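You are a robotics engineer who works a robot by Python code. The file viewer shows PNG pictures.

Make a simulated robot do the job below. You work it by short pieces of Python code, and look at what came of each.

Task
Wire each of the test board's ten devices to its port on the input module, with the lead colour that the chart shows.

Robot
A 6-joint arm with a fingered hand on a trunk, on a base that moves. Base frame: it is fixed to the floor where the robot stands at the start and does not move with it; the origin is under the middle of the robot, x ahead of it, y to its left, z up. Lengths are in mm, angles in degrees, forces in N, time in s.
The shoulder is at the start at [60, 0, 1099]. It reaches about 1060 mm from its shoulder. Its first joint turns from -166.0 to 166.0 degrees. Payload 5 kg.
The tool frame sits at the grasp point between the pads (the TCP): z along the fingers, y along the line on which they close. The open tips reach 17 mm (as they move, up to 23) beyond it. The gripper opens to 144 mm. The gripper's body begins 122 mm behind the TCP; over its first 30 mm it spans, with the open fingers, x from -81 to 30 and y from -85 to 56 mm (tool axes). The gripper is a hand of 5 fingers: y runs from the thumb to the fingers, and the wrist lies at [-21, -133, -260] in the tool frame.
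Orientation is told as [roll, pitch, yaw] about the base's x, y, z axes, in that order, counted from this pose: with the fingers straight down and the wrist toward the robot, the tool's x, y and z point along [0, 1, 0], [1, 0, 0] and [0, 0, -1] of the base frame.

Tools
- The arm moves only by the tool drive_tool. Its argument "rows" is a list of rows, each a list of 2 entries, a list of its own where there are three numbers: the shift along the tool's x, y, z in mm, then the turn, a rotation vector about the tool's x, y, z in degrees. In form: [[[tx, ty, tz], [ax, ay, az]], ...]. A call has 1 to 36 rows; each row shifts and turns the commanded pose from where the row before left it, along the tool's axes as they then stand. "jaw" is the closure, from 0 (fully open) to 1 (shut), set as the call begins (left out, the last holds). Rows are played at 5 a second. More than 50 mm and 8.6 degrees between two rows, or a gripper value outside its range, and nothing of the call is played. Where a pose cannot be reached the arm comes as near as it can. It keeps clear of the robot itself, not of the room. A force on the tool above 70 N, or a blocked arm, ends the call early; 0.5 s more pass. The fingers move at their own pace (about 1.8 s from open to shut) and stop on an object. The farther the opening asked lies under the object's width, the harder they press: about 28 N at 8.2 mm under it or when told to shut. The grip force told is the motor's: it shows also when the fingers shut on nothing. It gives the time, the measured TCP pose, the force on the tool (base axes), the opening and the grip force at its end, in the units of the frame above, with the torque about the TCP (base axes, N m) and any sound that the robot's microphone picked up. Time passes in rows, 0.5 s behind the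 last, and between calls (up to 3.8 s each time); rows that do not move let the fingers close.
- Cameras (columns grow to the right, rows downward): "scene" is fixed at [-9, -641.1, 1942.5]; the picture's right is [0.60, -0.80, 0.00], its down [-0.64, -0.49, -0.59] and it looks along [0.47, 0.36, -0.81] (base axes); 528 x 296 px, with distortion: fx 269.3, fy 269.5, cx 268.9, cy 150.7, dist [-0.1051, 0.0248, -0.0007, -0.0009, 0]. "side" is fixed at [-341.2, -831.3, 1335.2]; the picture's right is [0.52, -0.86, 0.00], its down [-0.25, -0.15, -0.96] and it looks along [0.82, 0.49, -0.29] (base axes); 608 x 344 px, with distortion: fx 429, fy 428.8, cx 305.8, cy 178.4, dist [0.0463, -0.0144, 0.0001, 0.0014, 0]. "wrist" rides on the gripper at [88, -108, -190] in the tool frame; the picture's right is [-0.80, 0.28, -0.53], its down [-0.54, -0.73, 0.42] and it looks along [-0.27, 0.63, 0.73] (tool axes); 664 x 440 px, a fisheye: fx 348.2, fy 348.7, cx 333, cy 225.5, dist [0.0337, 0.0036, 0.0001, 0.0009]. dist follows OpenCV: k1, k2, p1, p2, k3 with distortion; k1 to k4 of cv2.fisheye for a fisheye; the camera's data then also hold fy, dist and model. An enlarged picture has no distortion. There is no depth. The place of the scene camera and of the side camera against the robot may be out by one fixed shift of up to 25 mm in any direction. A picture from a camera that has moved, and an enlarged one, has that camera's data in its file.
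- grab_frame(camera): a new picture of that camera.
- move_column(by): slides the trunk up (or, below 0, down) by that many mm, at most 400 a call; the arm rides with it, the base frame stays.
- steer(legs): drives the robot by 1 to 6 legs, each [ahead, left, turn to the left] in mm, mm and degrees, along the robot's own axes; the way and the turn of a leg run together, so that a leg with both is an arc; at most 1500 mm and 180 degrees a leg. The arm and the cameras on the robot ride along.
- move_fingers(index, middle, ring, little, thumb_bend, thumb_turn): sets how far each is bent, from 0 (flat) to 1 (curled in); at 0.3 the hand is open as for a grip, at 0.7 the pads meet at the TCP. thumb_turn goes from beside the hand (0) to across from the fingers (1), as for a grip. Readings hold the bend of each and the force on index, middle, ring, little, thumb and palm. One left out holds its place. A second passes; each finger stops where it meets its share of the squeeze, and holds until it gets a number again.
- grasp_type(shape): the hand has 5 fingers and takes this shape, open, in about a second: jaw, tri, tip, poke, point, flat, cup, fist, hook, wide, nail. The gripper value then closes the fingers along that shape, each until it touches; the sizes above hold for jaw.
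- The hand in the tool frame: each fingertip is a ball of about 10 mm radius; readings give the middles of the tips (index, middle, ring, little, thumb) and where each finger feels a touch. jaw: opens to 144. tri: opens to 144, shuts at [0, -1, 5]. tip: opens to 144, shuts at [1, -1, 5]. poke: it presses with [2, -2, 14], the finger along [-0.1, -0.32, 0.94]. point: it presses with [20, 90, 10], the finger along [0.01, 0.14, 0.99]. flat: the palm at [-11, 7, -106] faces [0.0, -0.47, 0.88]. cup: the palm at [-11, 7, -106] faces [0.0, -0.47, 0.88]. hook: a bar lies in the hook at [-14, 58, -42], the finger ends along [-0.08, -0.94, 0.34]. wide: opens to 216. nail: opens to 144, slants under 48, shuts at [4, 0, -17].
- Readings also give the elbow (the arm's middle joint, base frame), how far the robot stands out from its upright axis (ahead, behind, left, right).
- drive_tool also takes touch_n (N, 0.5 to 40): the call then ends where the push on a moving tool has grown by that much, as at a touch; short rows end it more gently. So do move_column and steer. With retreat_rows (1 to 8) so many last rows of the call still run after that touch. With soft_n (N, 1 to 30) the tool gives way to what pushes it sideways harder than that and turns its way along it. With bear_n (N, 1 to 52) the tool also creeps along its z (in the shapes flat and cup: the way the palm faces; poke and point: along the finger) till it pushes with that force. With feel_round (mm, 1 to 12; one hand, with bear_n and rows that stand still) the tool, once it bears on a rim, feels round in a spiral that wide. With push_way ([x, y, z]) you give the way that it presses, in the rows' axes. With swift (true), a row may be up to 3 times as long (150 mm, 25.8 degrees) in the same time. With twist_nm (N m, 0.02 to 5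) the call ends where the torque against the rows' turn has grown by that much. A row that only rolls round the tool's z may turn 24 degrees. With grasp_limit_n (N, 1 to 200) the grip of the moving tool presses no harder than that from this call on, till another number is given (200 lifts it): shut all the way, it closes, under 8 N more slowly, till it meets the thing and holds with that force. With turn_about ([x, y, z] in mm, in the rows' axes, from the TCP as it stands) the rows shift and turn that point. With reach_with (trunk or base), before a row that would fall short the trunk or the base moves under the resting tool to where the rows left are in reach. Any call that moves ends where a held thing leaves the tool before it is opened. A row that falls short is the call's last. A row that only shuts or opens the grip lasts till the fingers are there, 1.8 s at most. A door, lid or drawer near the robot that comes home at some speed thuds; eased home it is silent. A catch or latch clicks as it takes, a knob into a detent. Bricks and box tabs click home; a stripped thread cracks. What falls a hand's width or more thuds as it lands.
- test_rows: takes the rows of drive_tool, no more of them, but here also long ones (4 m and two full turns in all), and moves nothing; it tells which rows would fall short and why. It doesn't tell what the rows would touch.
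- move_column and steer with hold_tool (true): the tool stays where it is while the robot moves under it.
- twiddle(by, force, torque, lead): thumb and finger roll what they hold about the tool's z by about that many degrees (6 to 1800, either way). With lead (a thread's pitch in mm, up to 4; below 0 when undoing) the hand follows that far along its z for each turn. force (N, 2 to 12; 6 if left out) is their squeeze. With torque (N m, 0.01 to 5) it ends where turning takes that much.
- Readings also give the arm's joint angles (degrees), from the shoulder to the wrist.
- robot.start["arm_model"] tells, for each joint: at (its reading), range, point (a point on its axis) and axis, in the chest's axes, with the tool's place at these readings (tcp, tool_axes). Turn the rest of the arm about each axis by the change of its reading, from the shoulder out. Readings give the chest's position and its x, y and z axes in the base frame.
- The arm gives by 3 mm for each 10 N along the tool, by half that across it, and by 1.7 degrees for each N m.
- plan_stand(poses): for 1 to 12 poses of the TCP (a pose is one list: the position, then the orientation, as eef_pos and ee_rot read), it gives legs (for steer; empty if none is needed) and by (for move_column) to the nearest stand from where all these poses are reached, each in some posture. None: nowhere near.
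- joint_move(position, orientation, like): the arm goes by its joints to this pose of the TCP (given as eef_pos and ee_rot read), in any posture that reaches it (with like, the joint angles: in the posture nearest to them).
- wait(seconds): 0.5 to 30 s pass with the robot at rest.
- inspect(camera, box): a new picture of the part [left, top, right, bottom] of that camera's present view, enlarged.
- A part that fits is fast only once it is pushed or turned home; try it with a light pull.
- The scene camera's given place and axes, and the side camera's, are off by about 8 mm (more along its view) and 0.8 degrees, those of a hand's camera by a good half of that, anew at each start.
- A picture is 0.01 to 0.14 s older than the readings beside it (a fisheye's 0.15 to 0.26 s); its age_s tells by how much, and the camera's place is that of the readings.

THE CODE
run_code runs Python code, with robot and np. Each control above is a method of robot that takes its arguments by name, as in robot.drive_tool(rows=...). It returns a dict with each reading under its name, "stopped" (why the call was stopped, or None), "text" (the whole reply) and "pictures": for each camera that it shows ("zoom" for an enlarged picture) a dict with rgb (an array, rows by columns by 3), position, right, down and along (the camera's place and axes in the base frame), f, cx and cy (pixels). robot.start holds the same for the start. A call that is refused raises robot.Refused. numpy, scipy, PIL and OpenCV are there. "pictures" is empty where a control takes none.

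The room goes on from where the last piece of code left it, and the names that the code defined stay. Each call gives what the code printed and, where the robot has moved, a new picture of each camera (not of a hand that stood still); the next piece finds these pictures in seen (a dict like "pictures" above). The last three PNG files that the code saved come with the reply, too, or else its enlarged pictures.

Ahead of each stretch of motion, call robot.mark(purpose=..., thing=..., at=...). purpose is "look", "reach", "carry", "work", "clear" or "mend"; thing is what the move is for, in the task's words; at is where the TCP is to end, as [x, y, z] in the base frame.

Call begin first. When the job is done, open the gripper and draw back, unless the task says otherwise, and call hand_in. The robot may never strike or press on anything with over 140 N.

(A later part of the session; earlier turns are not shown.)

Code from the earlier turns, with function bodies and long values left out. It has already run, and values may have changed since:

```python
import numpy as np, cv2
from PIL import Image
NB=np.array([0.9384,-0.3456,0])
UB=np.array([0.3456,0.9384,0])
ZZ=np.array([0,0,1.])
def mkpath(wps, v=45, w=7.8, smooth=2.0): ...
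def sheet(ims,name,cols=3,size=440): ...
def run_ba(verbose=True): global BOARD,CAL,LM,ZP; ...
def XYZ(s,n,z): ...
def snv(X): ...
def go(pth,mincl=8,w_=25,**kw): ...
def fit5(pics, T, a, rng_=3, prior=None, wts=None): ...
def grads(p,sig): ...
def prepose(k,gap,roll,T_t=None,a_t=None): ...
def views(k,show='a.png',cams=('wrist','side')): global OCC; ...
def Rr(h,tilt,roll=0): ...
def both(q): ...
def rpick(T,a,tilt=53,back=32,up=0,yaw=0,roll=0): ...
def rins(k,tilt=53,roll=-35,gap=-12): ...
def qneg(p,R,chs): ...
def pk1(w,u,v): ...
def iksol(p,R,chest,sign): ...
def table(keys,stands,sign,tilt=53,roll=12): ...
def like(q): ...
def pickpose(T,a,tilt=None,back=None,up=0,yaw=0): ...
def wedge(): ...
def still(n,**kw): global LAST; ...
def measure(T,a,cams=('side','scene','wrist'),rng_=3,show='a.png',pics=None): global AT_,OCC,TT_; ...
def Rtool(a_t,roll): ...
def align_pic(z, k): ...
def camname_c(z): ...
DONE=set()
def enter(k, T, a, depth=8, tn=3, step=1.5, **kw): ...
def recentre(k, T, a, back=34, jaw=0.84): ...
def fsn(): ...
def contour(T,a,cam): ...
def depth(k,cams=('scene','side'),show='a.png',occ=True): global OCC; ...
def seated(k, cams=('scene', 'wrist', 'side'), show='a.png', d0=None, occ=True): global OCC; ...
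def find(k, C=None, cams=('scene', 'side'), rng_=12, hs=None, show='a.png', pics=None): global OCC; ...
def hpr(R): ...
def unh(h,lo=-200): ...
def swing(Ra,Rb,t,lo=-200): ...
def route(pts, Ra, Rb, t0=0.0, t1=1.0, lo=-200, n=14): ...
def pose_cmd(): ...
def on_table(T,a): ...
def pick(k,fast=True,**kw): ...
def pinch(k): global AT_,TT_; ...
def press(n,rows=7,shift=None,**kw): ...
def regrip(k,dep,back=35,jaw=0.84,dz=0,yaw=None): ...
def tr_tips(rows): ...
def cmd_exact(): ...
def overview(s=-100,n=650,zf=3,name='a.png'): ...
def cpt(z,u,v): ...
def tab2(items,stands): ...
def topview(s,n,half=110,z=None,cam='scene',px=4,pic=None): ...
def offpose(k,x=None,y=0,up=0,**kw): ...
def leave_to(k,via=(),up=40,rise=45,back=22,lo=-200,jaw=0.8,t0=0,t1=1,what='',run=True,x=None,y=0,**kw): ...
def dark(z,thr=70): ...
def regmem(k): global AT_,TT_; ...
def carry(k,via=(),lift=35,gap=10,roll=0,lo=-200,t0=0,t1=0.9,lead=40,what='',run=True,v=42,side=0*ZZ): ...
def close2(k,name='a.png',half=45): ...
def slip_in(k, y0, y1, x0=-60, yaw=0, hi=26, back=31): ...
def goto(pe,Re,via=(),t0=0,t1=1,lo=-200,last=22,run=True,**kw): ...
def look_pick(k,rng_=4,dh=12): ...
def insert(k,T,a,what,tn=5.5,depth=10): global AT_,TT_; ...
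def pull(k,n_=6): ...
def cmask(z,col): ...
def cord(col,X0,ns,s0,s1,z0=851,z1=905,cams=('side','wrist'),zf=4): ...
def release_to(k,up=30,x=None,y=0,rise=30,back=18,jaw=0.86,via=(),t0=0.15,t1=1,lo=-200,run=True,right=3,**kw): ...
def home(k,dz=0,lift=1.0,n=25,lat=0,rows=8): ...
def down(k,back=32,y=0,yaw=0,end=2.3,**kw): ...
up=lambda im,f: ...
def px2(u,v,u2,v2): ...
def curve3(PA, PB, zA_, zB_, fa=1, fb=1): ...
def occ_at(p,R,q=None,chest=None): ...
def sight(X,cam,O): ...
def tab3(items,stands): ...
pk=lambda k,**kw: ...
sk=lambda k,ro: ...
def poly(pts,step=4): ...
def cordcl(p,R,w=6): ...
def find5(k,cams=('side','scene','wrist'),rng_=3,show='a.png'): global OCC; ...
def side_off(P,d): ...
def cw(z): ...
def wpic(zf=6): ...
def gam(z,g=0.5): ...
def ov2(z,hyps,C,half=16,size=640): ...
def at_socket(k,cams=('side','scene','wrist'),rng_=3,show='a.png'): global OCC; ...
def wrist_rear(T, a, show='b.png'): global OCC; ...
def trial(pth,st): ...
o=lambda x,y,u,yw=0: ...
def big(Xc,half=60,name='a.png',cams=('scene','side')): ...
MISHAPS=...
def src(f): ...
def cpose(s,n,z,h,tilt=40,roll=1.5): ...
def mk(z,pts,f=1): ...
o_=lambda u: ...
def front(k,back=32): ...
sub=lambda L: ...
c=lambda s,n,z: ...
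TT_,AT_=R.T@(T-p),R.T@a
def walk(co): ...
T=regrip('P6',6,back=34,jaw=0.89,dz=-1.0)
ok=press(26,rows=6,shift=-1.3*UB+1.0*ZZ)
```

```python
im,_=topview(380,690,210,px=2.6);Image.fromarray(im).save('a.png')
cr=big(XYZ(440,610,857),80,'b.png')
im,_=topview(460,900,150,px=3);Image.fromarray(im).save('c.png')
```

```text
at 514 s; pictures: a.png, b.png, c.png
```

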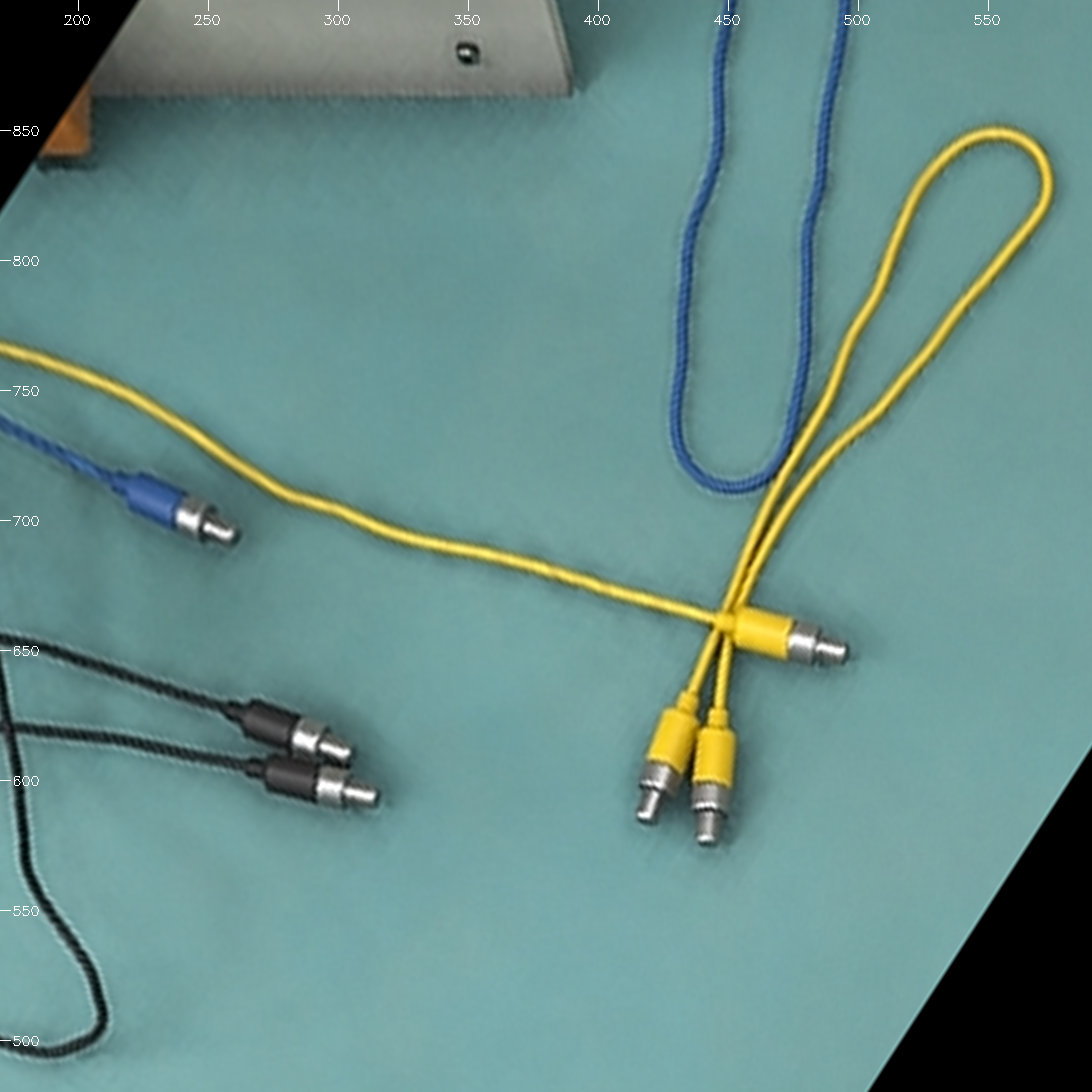

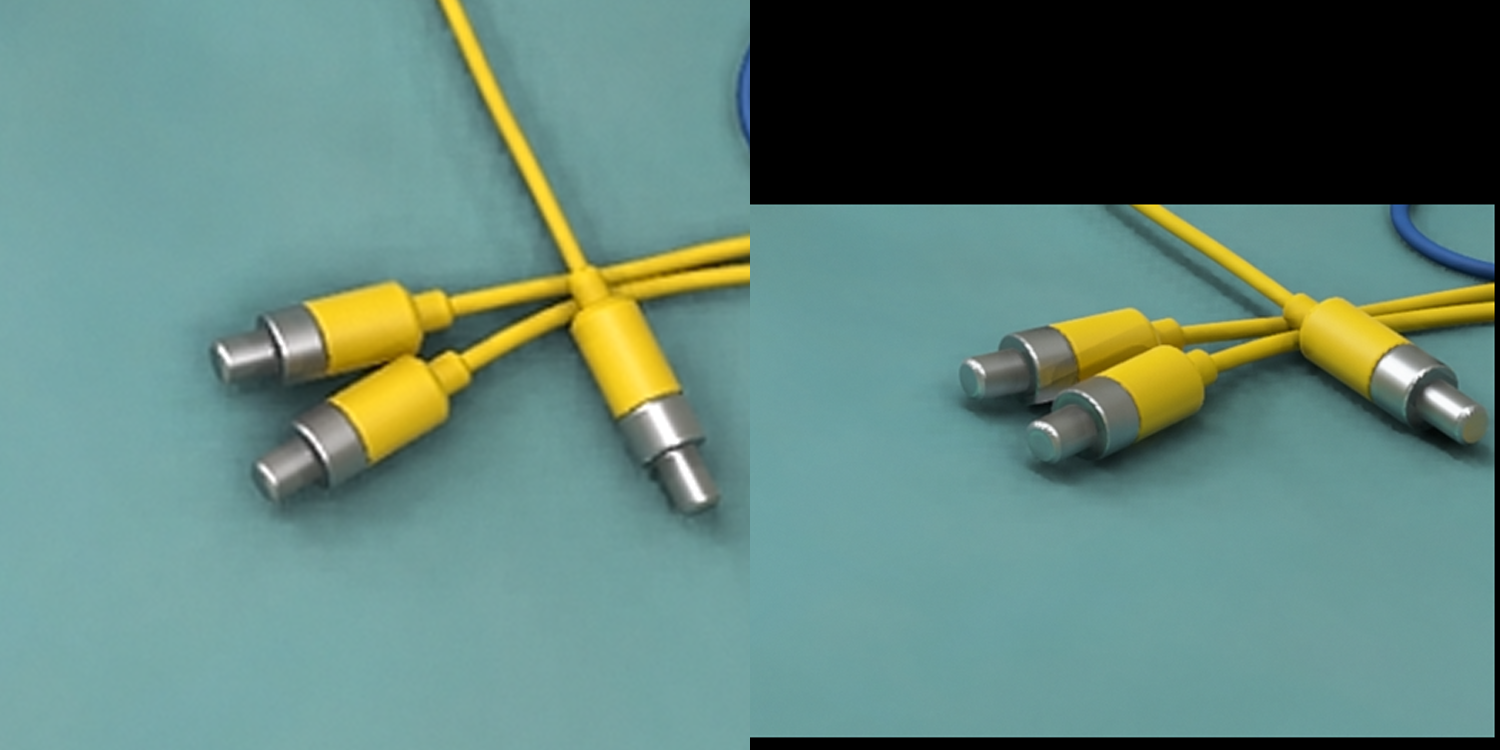

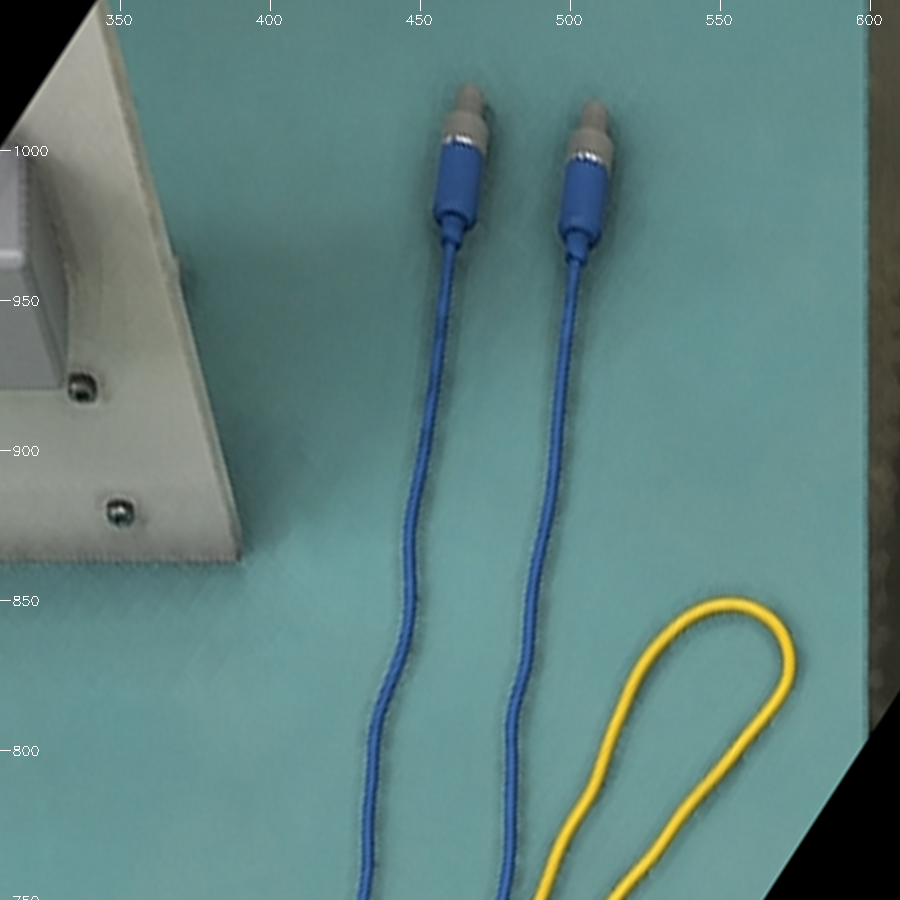

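```python
ims=find('KBb',C=XYZ(282,620,ZP),hs=range(-120,-100,4),rng_=5,show=None)
ims+=find('KBa',C=XYZ(292,598,ZP),hs=range(-110,-90,4),rng_=5,show=None)
sheet(ims,'b.png',4,380)
tab3([pk('KBb',yaw=0),pk('KBb',yaw=8),sk('P8',5),sk('P8',-5),sk('P8',-12)],[(151,72,1176)])
pth=release_to('KBb',up=26,x=-62,y=-9,yaw=5,rise=42,via=[XYZ(90,720,965)],run=False);print(len(pth))
im,tpx=topview(260,620,60,px=7);Image.fromarray(im).save('a.png')
```

```text
KBb tip [307.1 608.9 857.4] heading -110.2 score 0.39
  KBa tip [316.5 593.  857.4] heading -103.2 score 0.35
(151, 72, 1176) KBb[116|112 -73 -66] c24 v254/290 KBb[122|101 -71 -62] c24 v252/289 P8[111|-51 -63 -19] c31 v43/44 P8[112|-53 -51 -28] c31 v39/78 P8[113|-53 -43 -35] c31 v36/102
rows 22 ik True q end [-17.3  40.6 117.8 110.8 -72.9 -69.7] limit margin 6 (J3) min|J5| 53 max step 15 clear 24 devices #8
23
at 514 s; pictures: b.png, a.png
```

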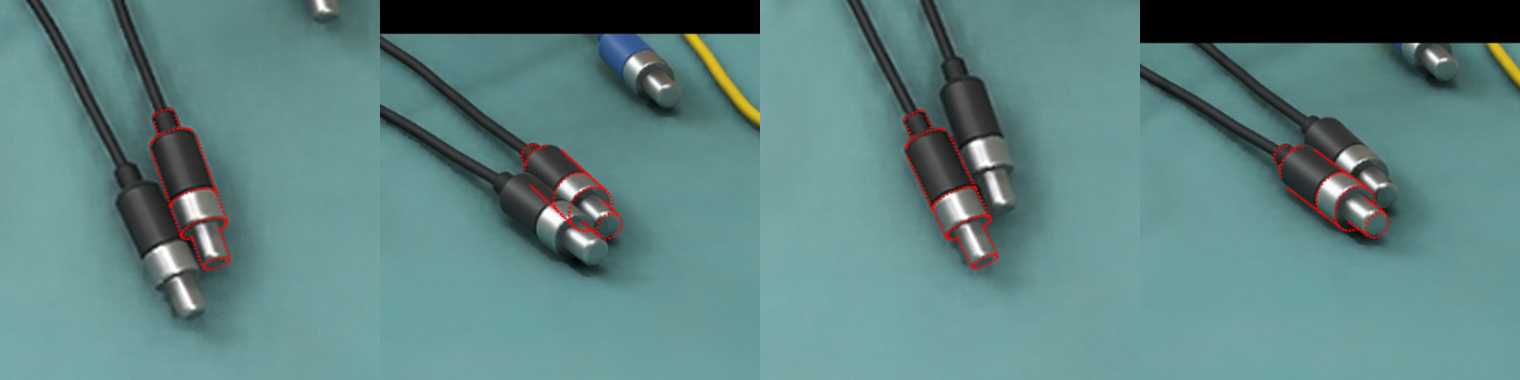

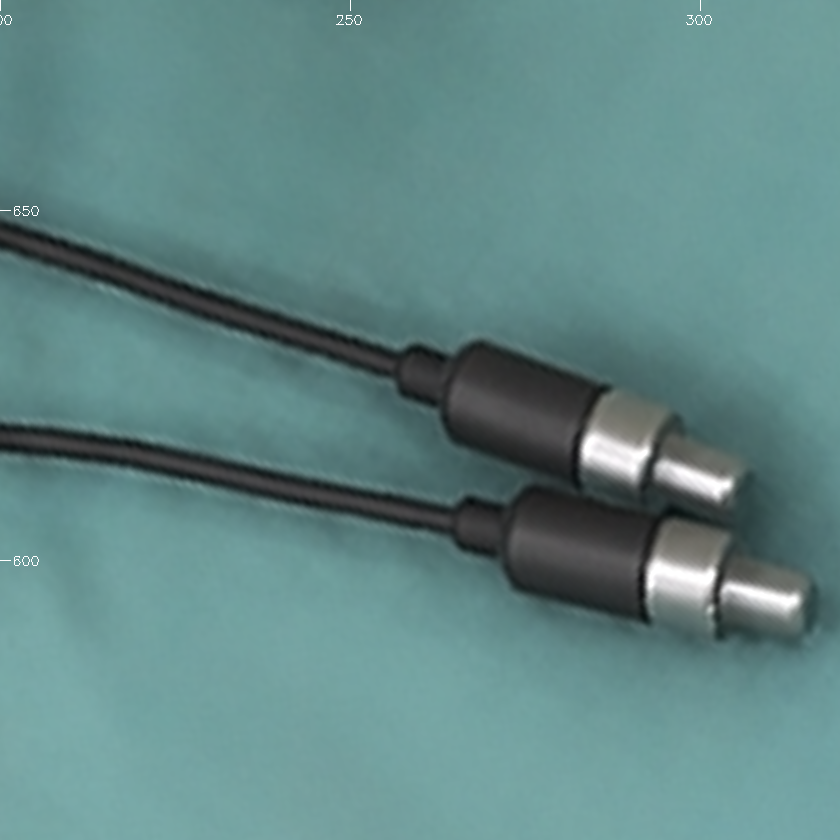

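```python
release_to('KBb',up=26,x=-62,y=-9,yaw=3,rise=42,jaw=0.86,via=[XYZ(110,735,962)])
look_pick('KBb')
zA,zB=overview(60,720,4,'b.png')
```

```text
rows 22 ik True q end [-17.3  41.3 116.2 113.5 -73.8 -70.4] limit margin 8 (J3) min|J5| 52 max step 16 clear 24 devices #8
t 519.0 stopped None | sn [247.1 640.3 888.2] rpy [-55.1, -1.2, -36.9] | F [-0.2, -0.6, 0.7] M [-0.04, 0.06, -0.02] | w 20.8 grip 0.3 ff [0.0, 0.1, 0.0, 0.0, 0.0, 0.0] | q [-17.3  41.4 115.9 113.7 -73.7 -71. ]
   err [-1.  -0.1 -0.2] 0.32
  KBb tip [307.  608.8 857.4] heading -110.2 score 0.37
   pinch centre: 62.9 behind the tip, -8.7 right of the axis, yaw 3.1
at 519 s; pictures: scene, wrist, side, a.png, b.png
```

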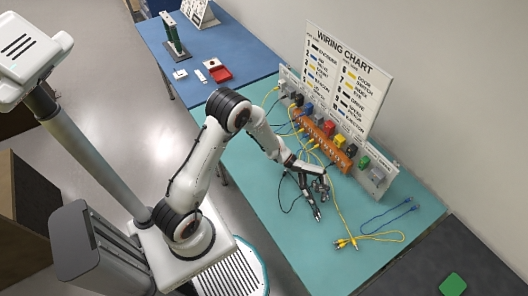

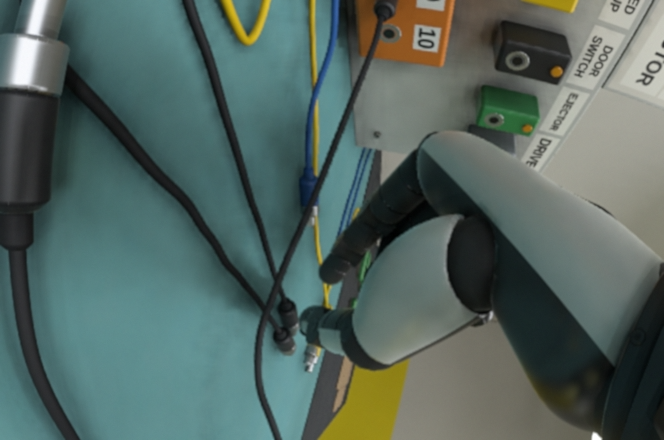

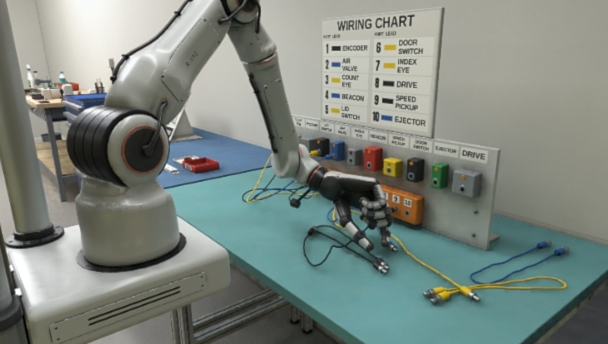

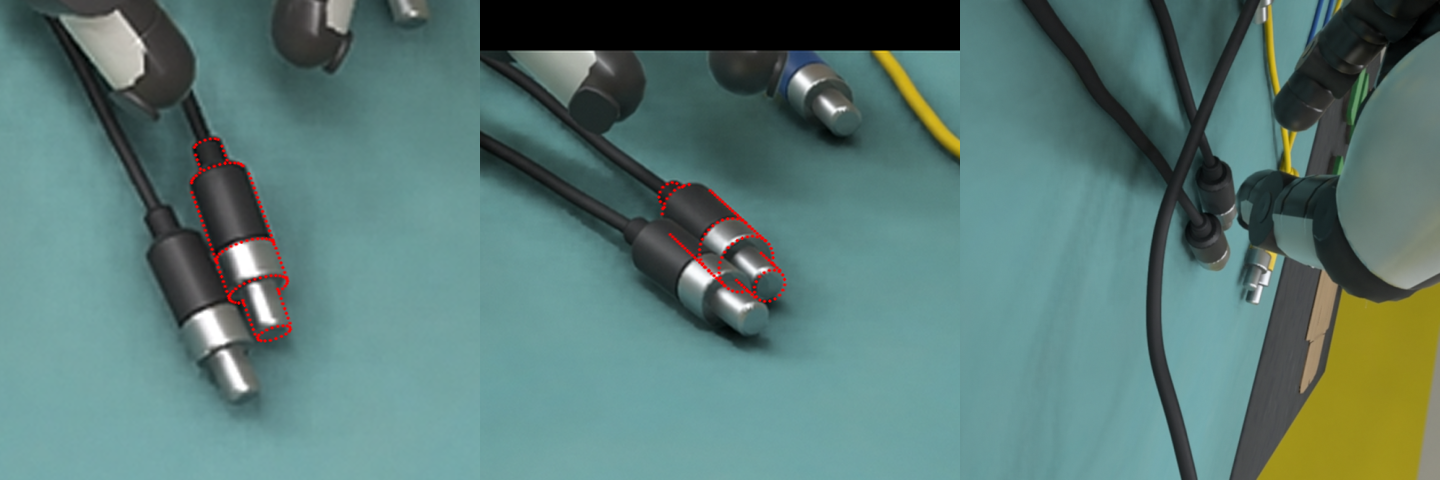

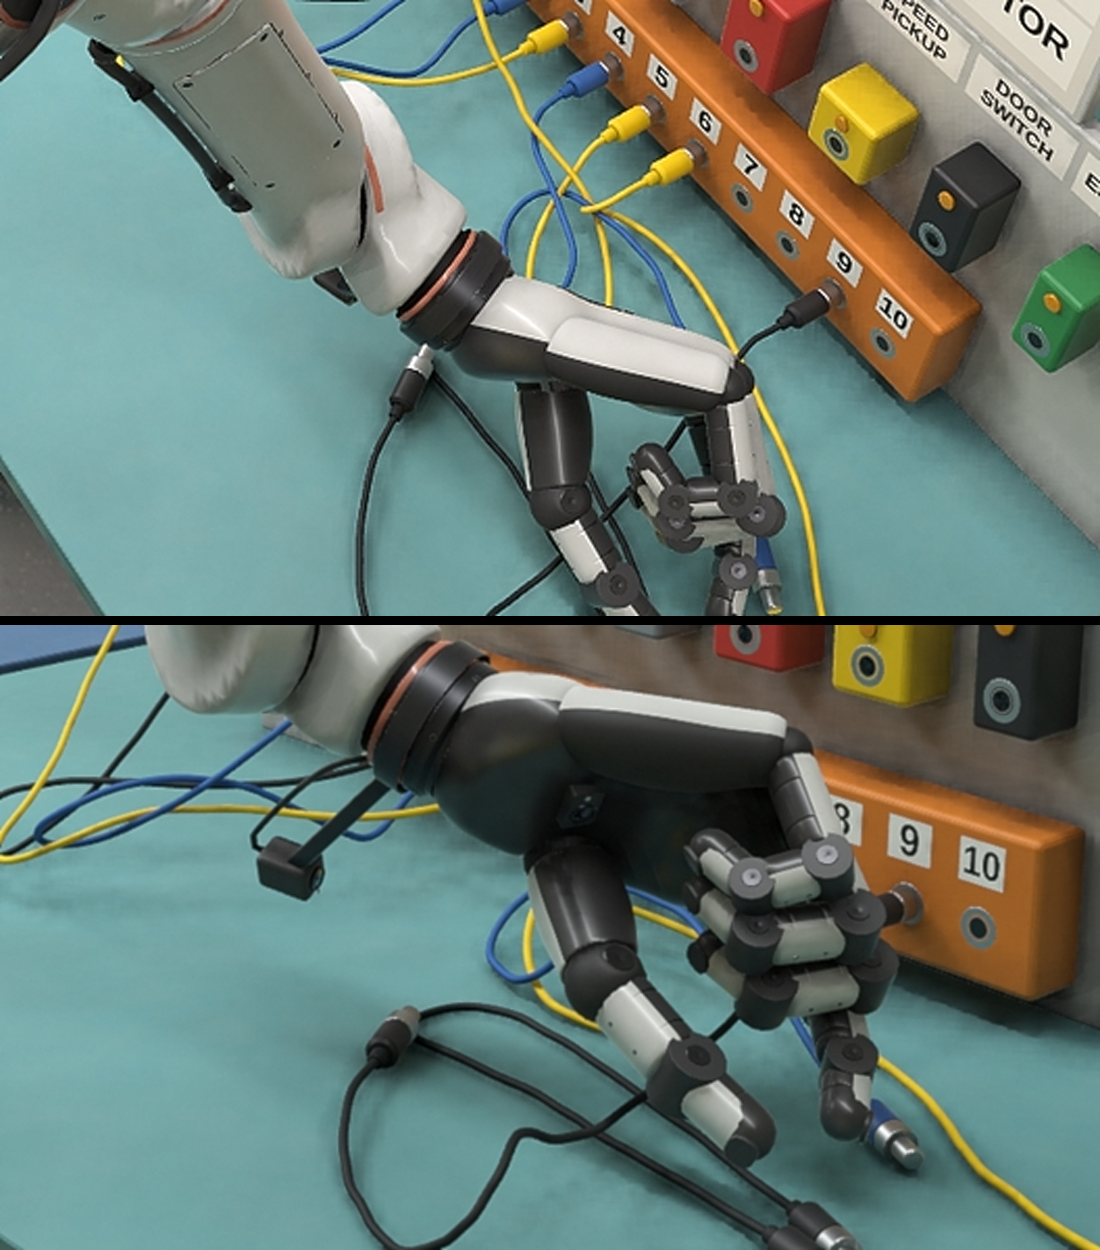

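```python
slip_in('KBb',-9,3,x0=-62,yaw=3)
look_pick('KBb')
```

```text
rows 13 ik True q end [-14.9  43.  119.5 108.2 -72.7 -65.2] limit margin 27 (J3) min|J5| 73 max step 1 clear 28 table #25
t 522.0 stopped None | sn [272.2 621.  865.9] rpy [-55.3, -1.6, -36.9] | F [0.2, 0.0, 1.3] M [0.04, 0.04, 0.03] | w 18.9 grip 0.2 ff [0.0, 0.0, 0.1, 0.0, 0.1, 0.1] | q [-14.9  43.1 119.3 108.3 -72.9 -65.3]
   err [-1.8 -0.1  0.7] 0.32
   tips [ 0.6 20.3  5.9] [  0.  -21.6   5.1] height [12.7 12.5]
  KBb tip [311.  603.4 857.4] heading -119.4 score 0.32
   pinch centre: 38.2 behind the tip, 3.2 right of the axis, yaw 12.2
at 523 s; pictures: scene, wrist, side, a.png
```

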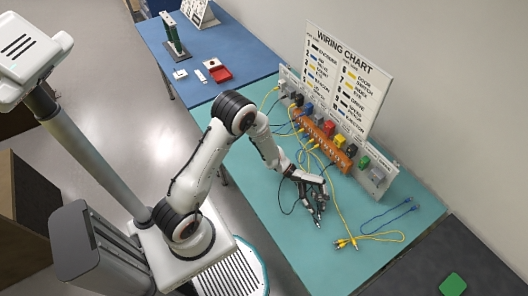

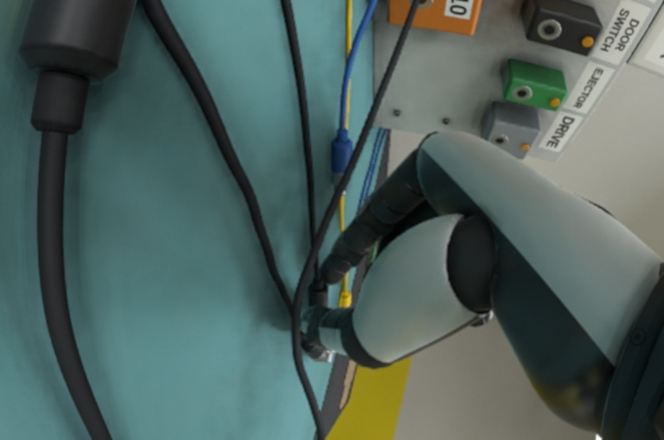

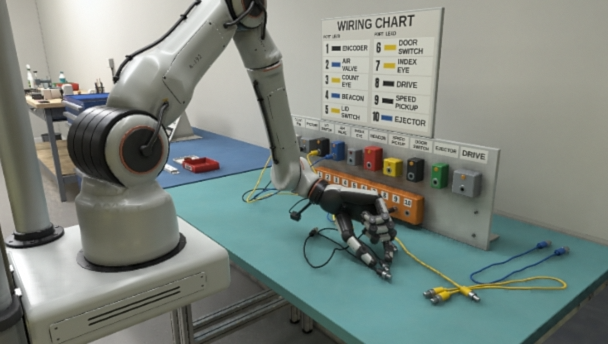

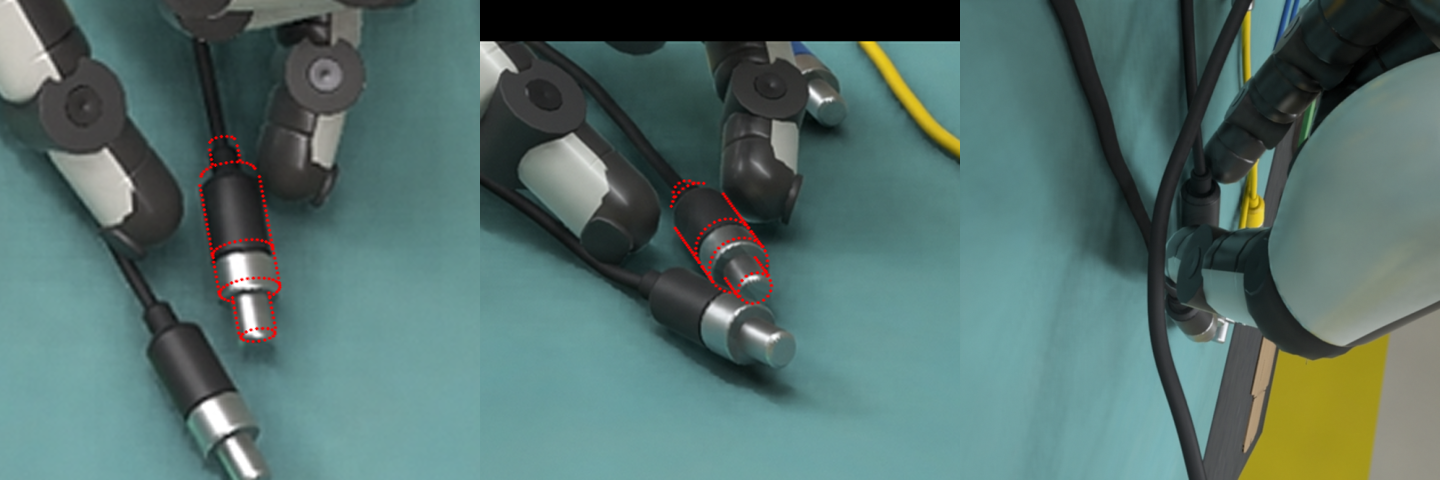

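```python
p,R=pose_cmd()
go(mkpath([(p,R),offpose('KBb',-32,0,2.6,yaw=8)+(4,)],45,8,1),touch_n=4)
ok=pinch('KBb');print(ok)
look_pick('KBb');regmem('KBb')
```

```text
rows 3 ik True q end [-14.3  44.1 116.6 113.  -74.1 -66.7] limit margin 28 (J3) min|J5| 73 max step 2 clear 27 table #25
t 523.6 stopped None | sn [280.4 622.7 865.7] rpy [-54.8, -1.3, -41.5] | F [1.4, 1.5, 3.8] M [0.07, 0.1, -0.07] | w 21.2 grip 0.1 ff [0.0, 0.0, 0.0, 0.0, 0.0, 0.0] | q [-13.9  44.1 116.2 113.2 -73.8 -67.4]
   err [1.1 1.8 0.7] 0.45
t 526.3 stopped None | sn [281.9 622.7 863.9] rpy [-55.1, -1.6, -41.5] | F [-0.9, 0.0, 8.7] M [-0.1, 0.0, -0.06] | w 3.8 grip 5.1 ff [10.5, 0.0, 0.0, 0.1, 7.3, 0.0] | q [-13.9  44.5 116.  113.  -74.1 -66.9]
   touch [[2.8, 9.0, 10.8], None, None, None, [-1.6, -8.8, 6.6]]
   tips [ 1.3 11.9  6. ] [ -2.  -17.    4.9] height [ 9.9 12.4]
   touch-tip [ 1.5 -2.9  4.8] [0.4 8.2 1.7] tips apart 29.1
True
  KBb tip [315.5 601.4 857.4] heading -114.7 score 0.31
   pinch centre: 35.1 behind the tip, -5.1 right of the axis, yaw 3.0
   in hand [-17.2  -7.5  35.6] [-0.6 -0.1  0.8]
at 526 s; pictures: scene, wrist, side, a.png
```

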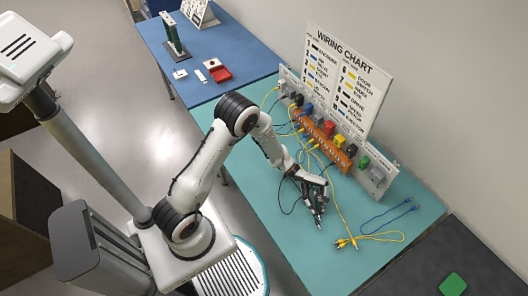

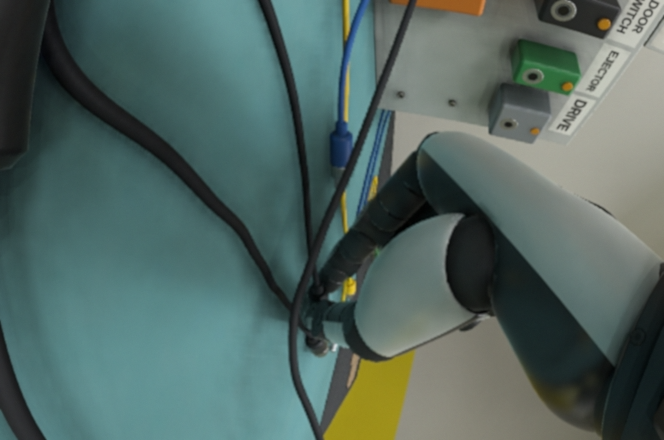

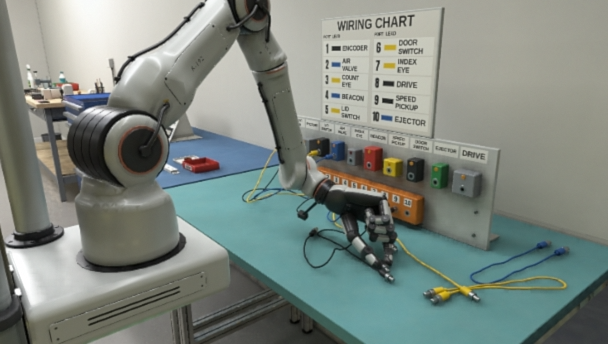

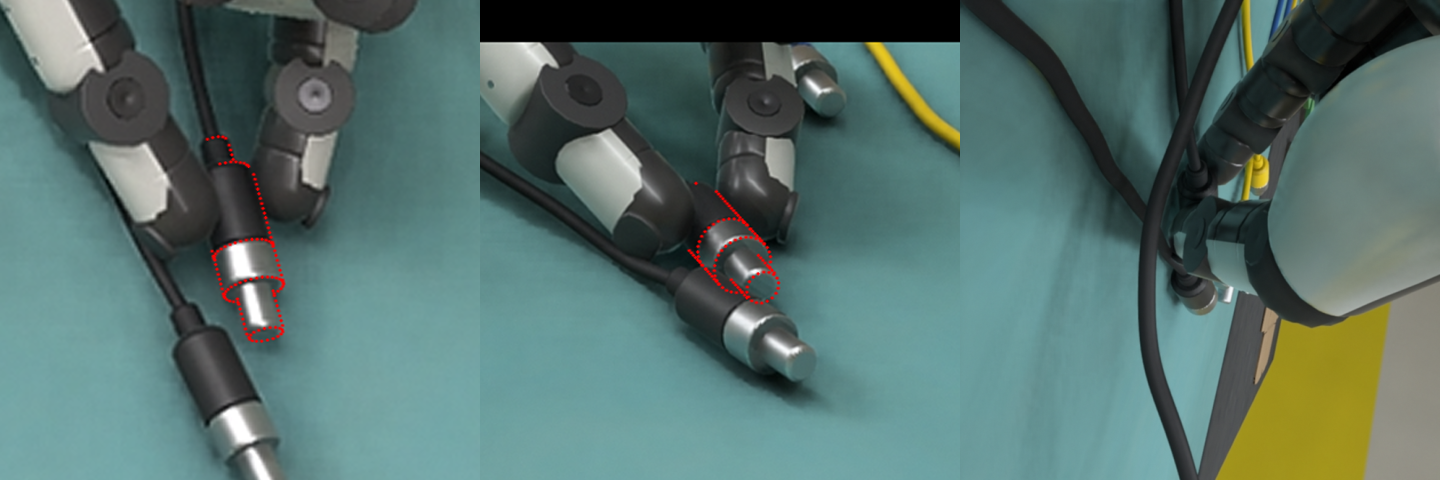

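```python
MISHAPS.append('camera housing rested lightly (~4 N) on a loose black plug')
kw=dict(via=[XYZ(300,640,925),XYZ(215,690,940),XYZ(118,730,930)],lift=35,side=-18*UB-6*NB,roll=-12,lead=32,t0=0.05,t1=0.8,v=32)
pth=carry('P8',run=False,**kw);print(len(pth))
for P_,R_ in pth: print(snv(P_+R_@TT_).round(),np.round(hpr(R_)),end='; ')
print()
carry('P8',what='black lead (drive) plug to port 8',**kw);print(fsn())
T,a=at_socket('P8',rng_=4)
zA,zB=overview(120,690,3.2,'b.png')
```

```text
rows 24 ik True q end [  5.9  35.5 117.6 -55.5 -45.8 -34.8] limit margin 7 (J3) min|J5| 44 max step 14 clear 22 table #25
25
[[315. 602. 853.]] [-112.   55.    2.]; [[315. 602. 855.]] [-112.   55.    2.]; [[317. 601. 861.]] [-112.   55.    2.]; [[323. 599. 873.]] [-112.   55.    2.]; [[331. 602. 890.]] [-110.   55.    1.]; [[336. 613. 906.]] [-105.   55.    1.]; [[334. 627. 917.]] [-98.  55.  -0.]; [[326. 639. 921.]] [-91.  55.  -1.]; [[315. 651. 923.]] [-83.  55.  -2.]; [[304. 663. 925.]] [-76.  55.  -3.]; [[291. 675. 927.]] [-68.  55.  -4.]; [[278. 688. 930.]] [-61.  55.  -4.]; [[264. 699. 932.]] [-53.  55.  -5.]; [[250. 710. 933.]] [-46.  55.  -6.]; [[233. 721. 933.]] [-38.  55.  -7.]; [[217. 730. 932.]] [-30.  55.  -8.]; [[200. 738. 931.]] [-23.  55.  -9.]; [[183. 746. 929.]] [-15.  55. -10.]; [[166. 753. 928.]] [ -8.  54. -11.]; [[143. 763. 926.]] [ -1.  54. -12.]; [[120. 775. 917.]] [  2.  54. -12.]; [[105. 789. 905.]] [  3.  54. -12.]; [[100. 806. 898.]] [  3.  54. -12.]; [[100. 818. 896.]] [  3.  54. -12.]; [[100. 822. 895.]] [  3.  54. -12.]; 
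rows 24 ik True q end [  5.9  35.5 117.6 -55.5 -45.8 -34.8] limit margin 7 (J3) min|J5| 44 max step 14 clear 22 table #25
t 531.6 stopped None | sn [ 92.8 779.3 903.5] rpy [-54.4, 11.6, 73.5] | F [-0.1, -0.8, -0.4] M [-0.01, -0.07, -0.01] | w 2.0 grip 14.2 ff [13.8, 0.0, 0.0, 0.0, 13.8, 0.0] | q [  6.2  35.1 117.9 -56.1 -46.5 -33.9]
   err [-0.5 -2.8  3.5] 0.45
   touch [[1.4, 4.6, 7.1], None, None, None, [1.0, -9.2, 7.4]]
   touch-tip [-0.9 -5.9  1.7] [3.  7.8 2.5] tips apart 27.8
[ 0.8  0.2 -0.4]
   sockets side [('P8', [0.1, -0.1], 0.95), ('P10', [0.1, -0.1], 0.97)]
   sockets scene [('P7', [-0.4, 0.0], 0.8), ('P8', [0.3, 0.8], 0.83), ('P10', [0.7, 0.7], 0.82), ('D7', [0.3, 0.1], 0.87), ('D8', [0.5, 0.5], 0.5)]
   in hand: tip [-15.9  -1.9  36.2] tilt 55.7 yaw -0.4 pinch 34.7 behind tip, axis off pinch [3.5 1.6 2.4] [0.35, 0.5, 0.41] [59, 67, 76]
   tip minus socket (s,n,z) [ -5.9 -13.4   1.1] axis: right -2.6 up -1.1 deg
at 532 s; pictures: scene, wrist, side, a.png, b.png
```

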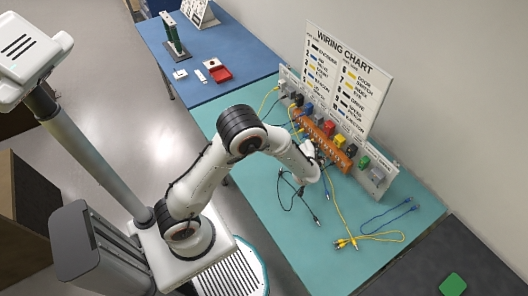

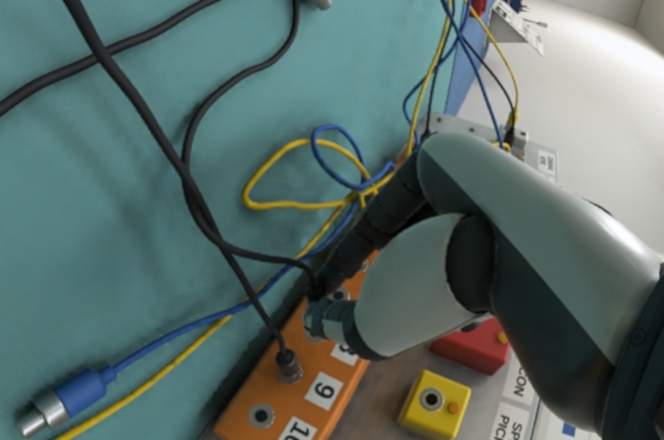

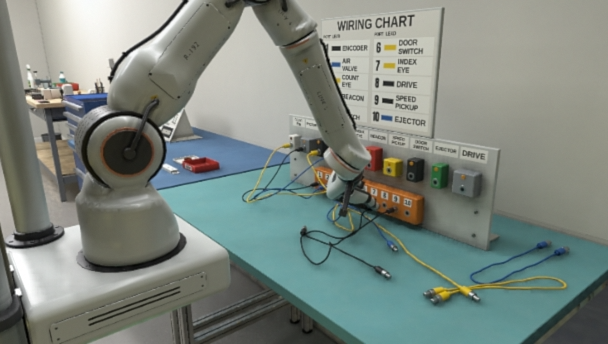

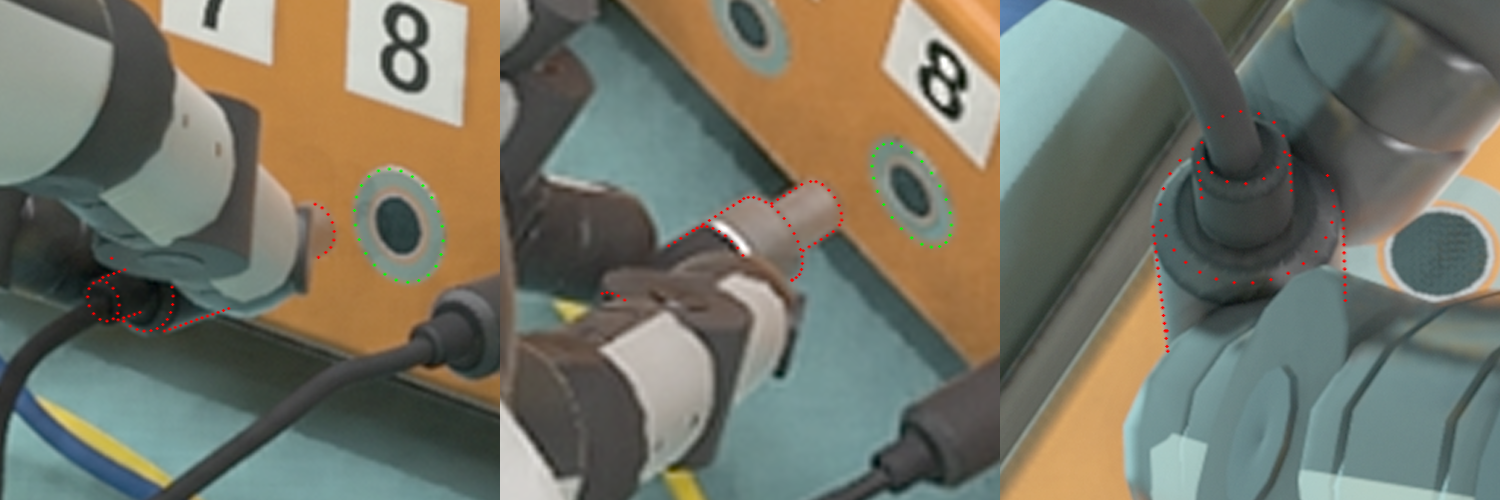

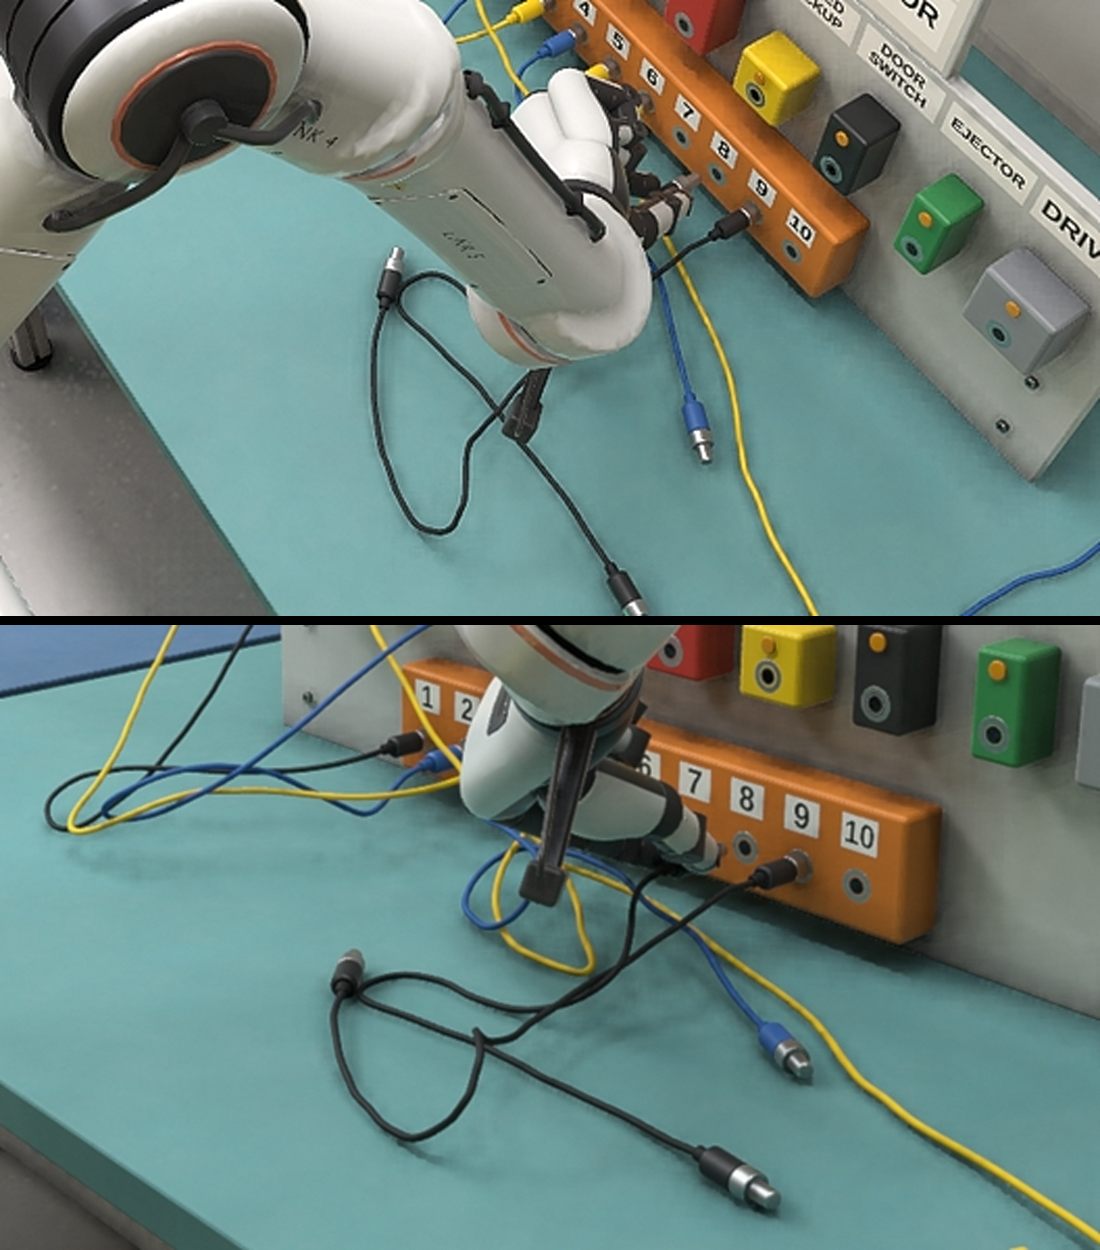

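```python
insert('P8',T,a,'black lead (drive) plug into port 8',tn=6.5)
```

```text
rows 12 ik True q end [  5.3  36.9 115.4 -52.1 -45.  -36.1] limit margin 29 (J3) min|J5| 45 max step 2 clear 38 devices #8
t 534.6 stopped None | sn [ 95.7 799.1 902.3] rpy [-55.8, 11.5, 70.5] | F [-6.3, 3.3, 0.2] M [0.02, 0.06, 0.01] | w 2.1 grip 14.0 ff [14.4, 0.1, 0.0, 0.0, 14.3, 0.1] | q [  5.4  36.9 115.8 -51.3 -45.4 -36.6]
   err [-1.2 -3.1  0.7] 0.29
   touch [[1.9, 4.8, 6.0], None, None, None, [1.0, -9.5, 6.7]]
   tip by the readings [-1.2  6.4  0.8]
   touch-tip [-0.4 -5.7  0.6] [1.8 5.9 1.1] tips apart 26.1
   F [-1.  -7.   0.2]
at 535 s; pictures: scene, wrist, side, a.png
```

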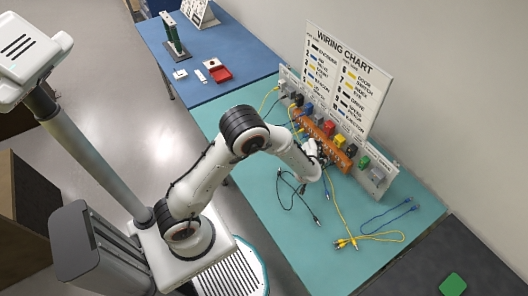

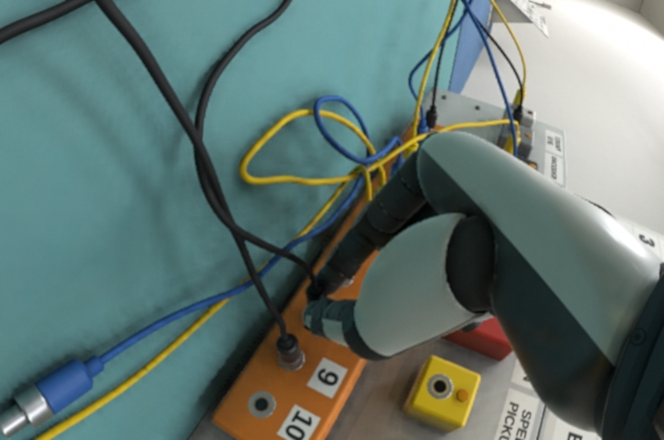

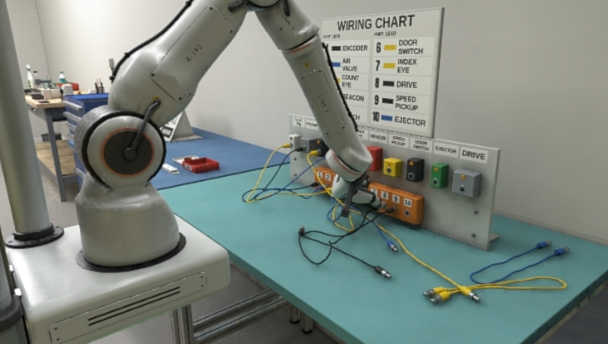

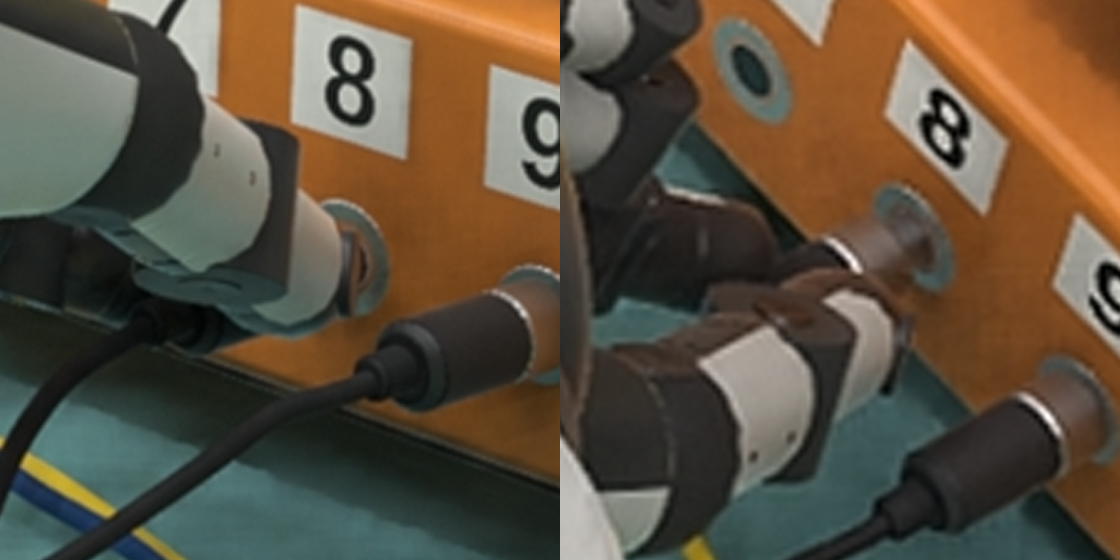

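```python
T=regrip('P8',6,back=34,jaw=0.89,dz=-0.8);wrist_rear(T,NB);close2('P8')
```

```text
shift [ 2.4 -2.8 -5.1] yaw -0.26862122165186975
rows 4 ik True q end [  5.4  37.4 115.8 -50.4 -45.6 -37.5] limit margin 31 (J3) min|J5| 45 max step 0 clear 37 devices #8
t 535.8 stopped None | sn [ 98.3 799.2 897.5] rpy [-55.9, 11.4, 70.5] | F [0.7, 1.3, -0.7] M [0.0, 0.01, 0.05] | w 18.5 grip 0.1 ff [0.1, 0.0, 0.1, 0.0, 0.0, 0.0] | q [  5.7  37.4 115.8 -50.6 -45.9 -37.5]
   err [-0.3 -0.5  0.4] 0.32
   tips [ 0.7 19.3  5.4] [ -0.9 -21.1   3.8] height [40.3 50.4]
   wrist: plug axis against pinch: right 0.2 up 0.2 (score 0.54; 0 is centred)
at 536 s; pictures: scene, wrist, side, b.png, a.png
```

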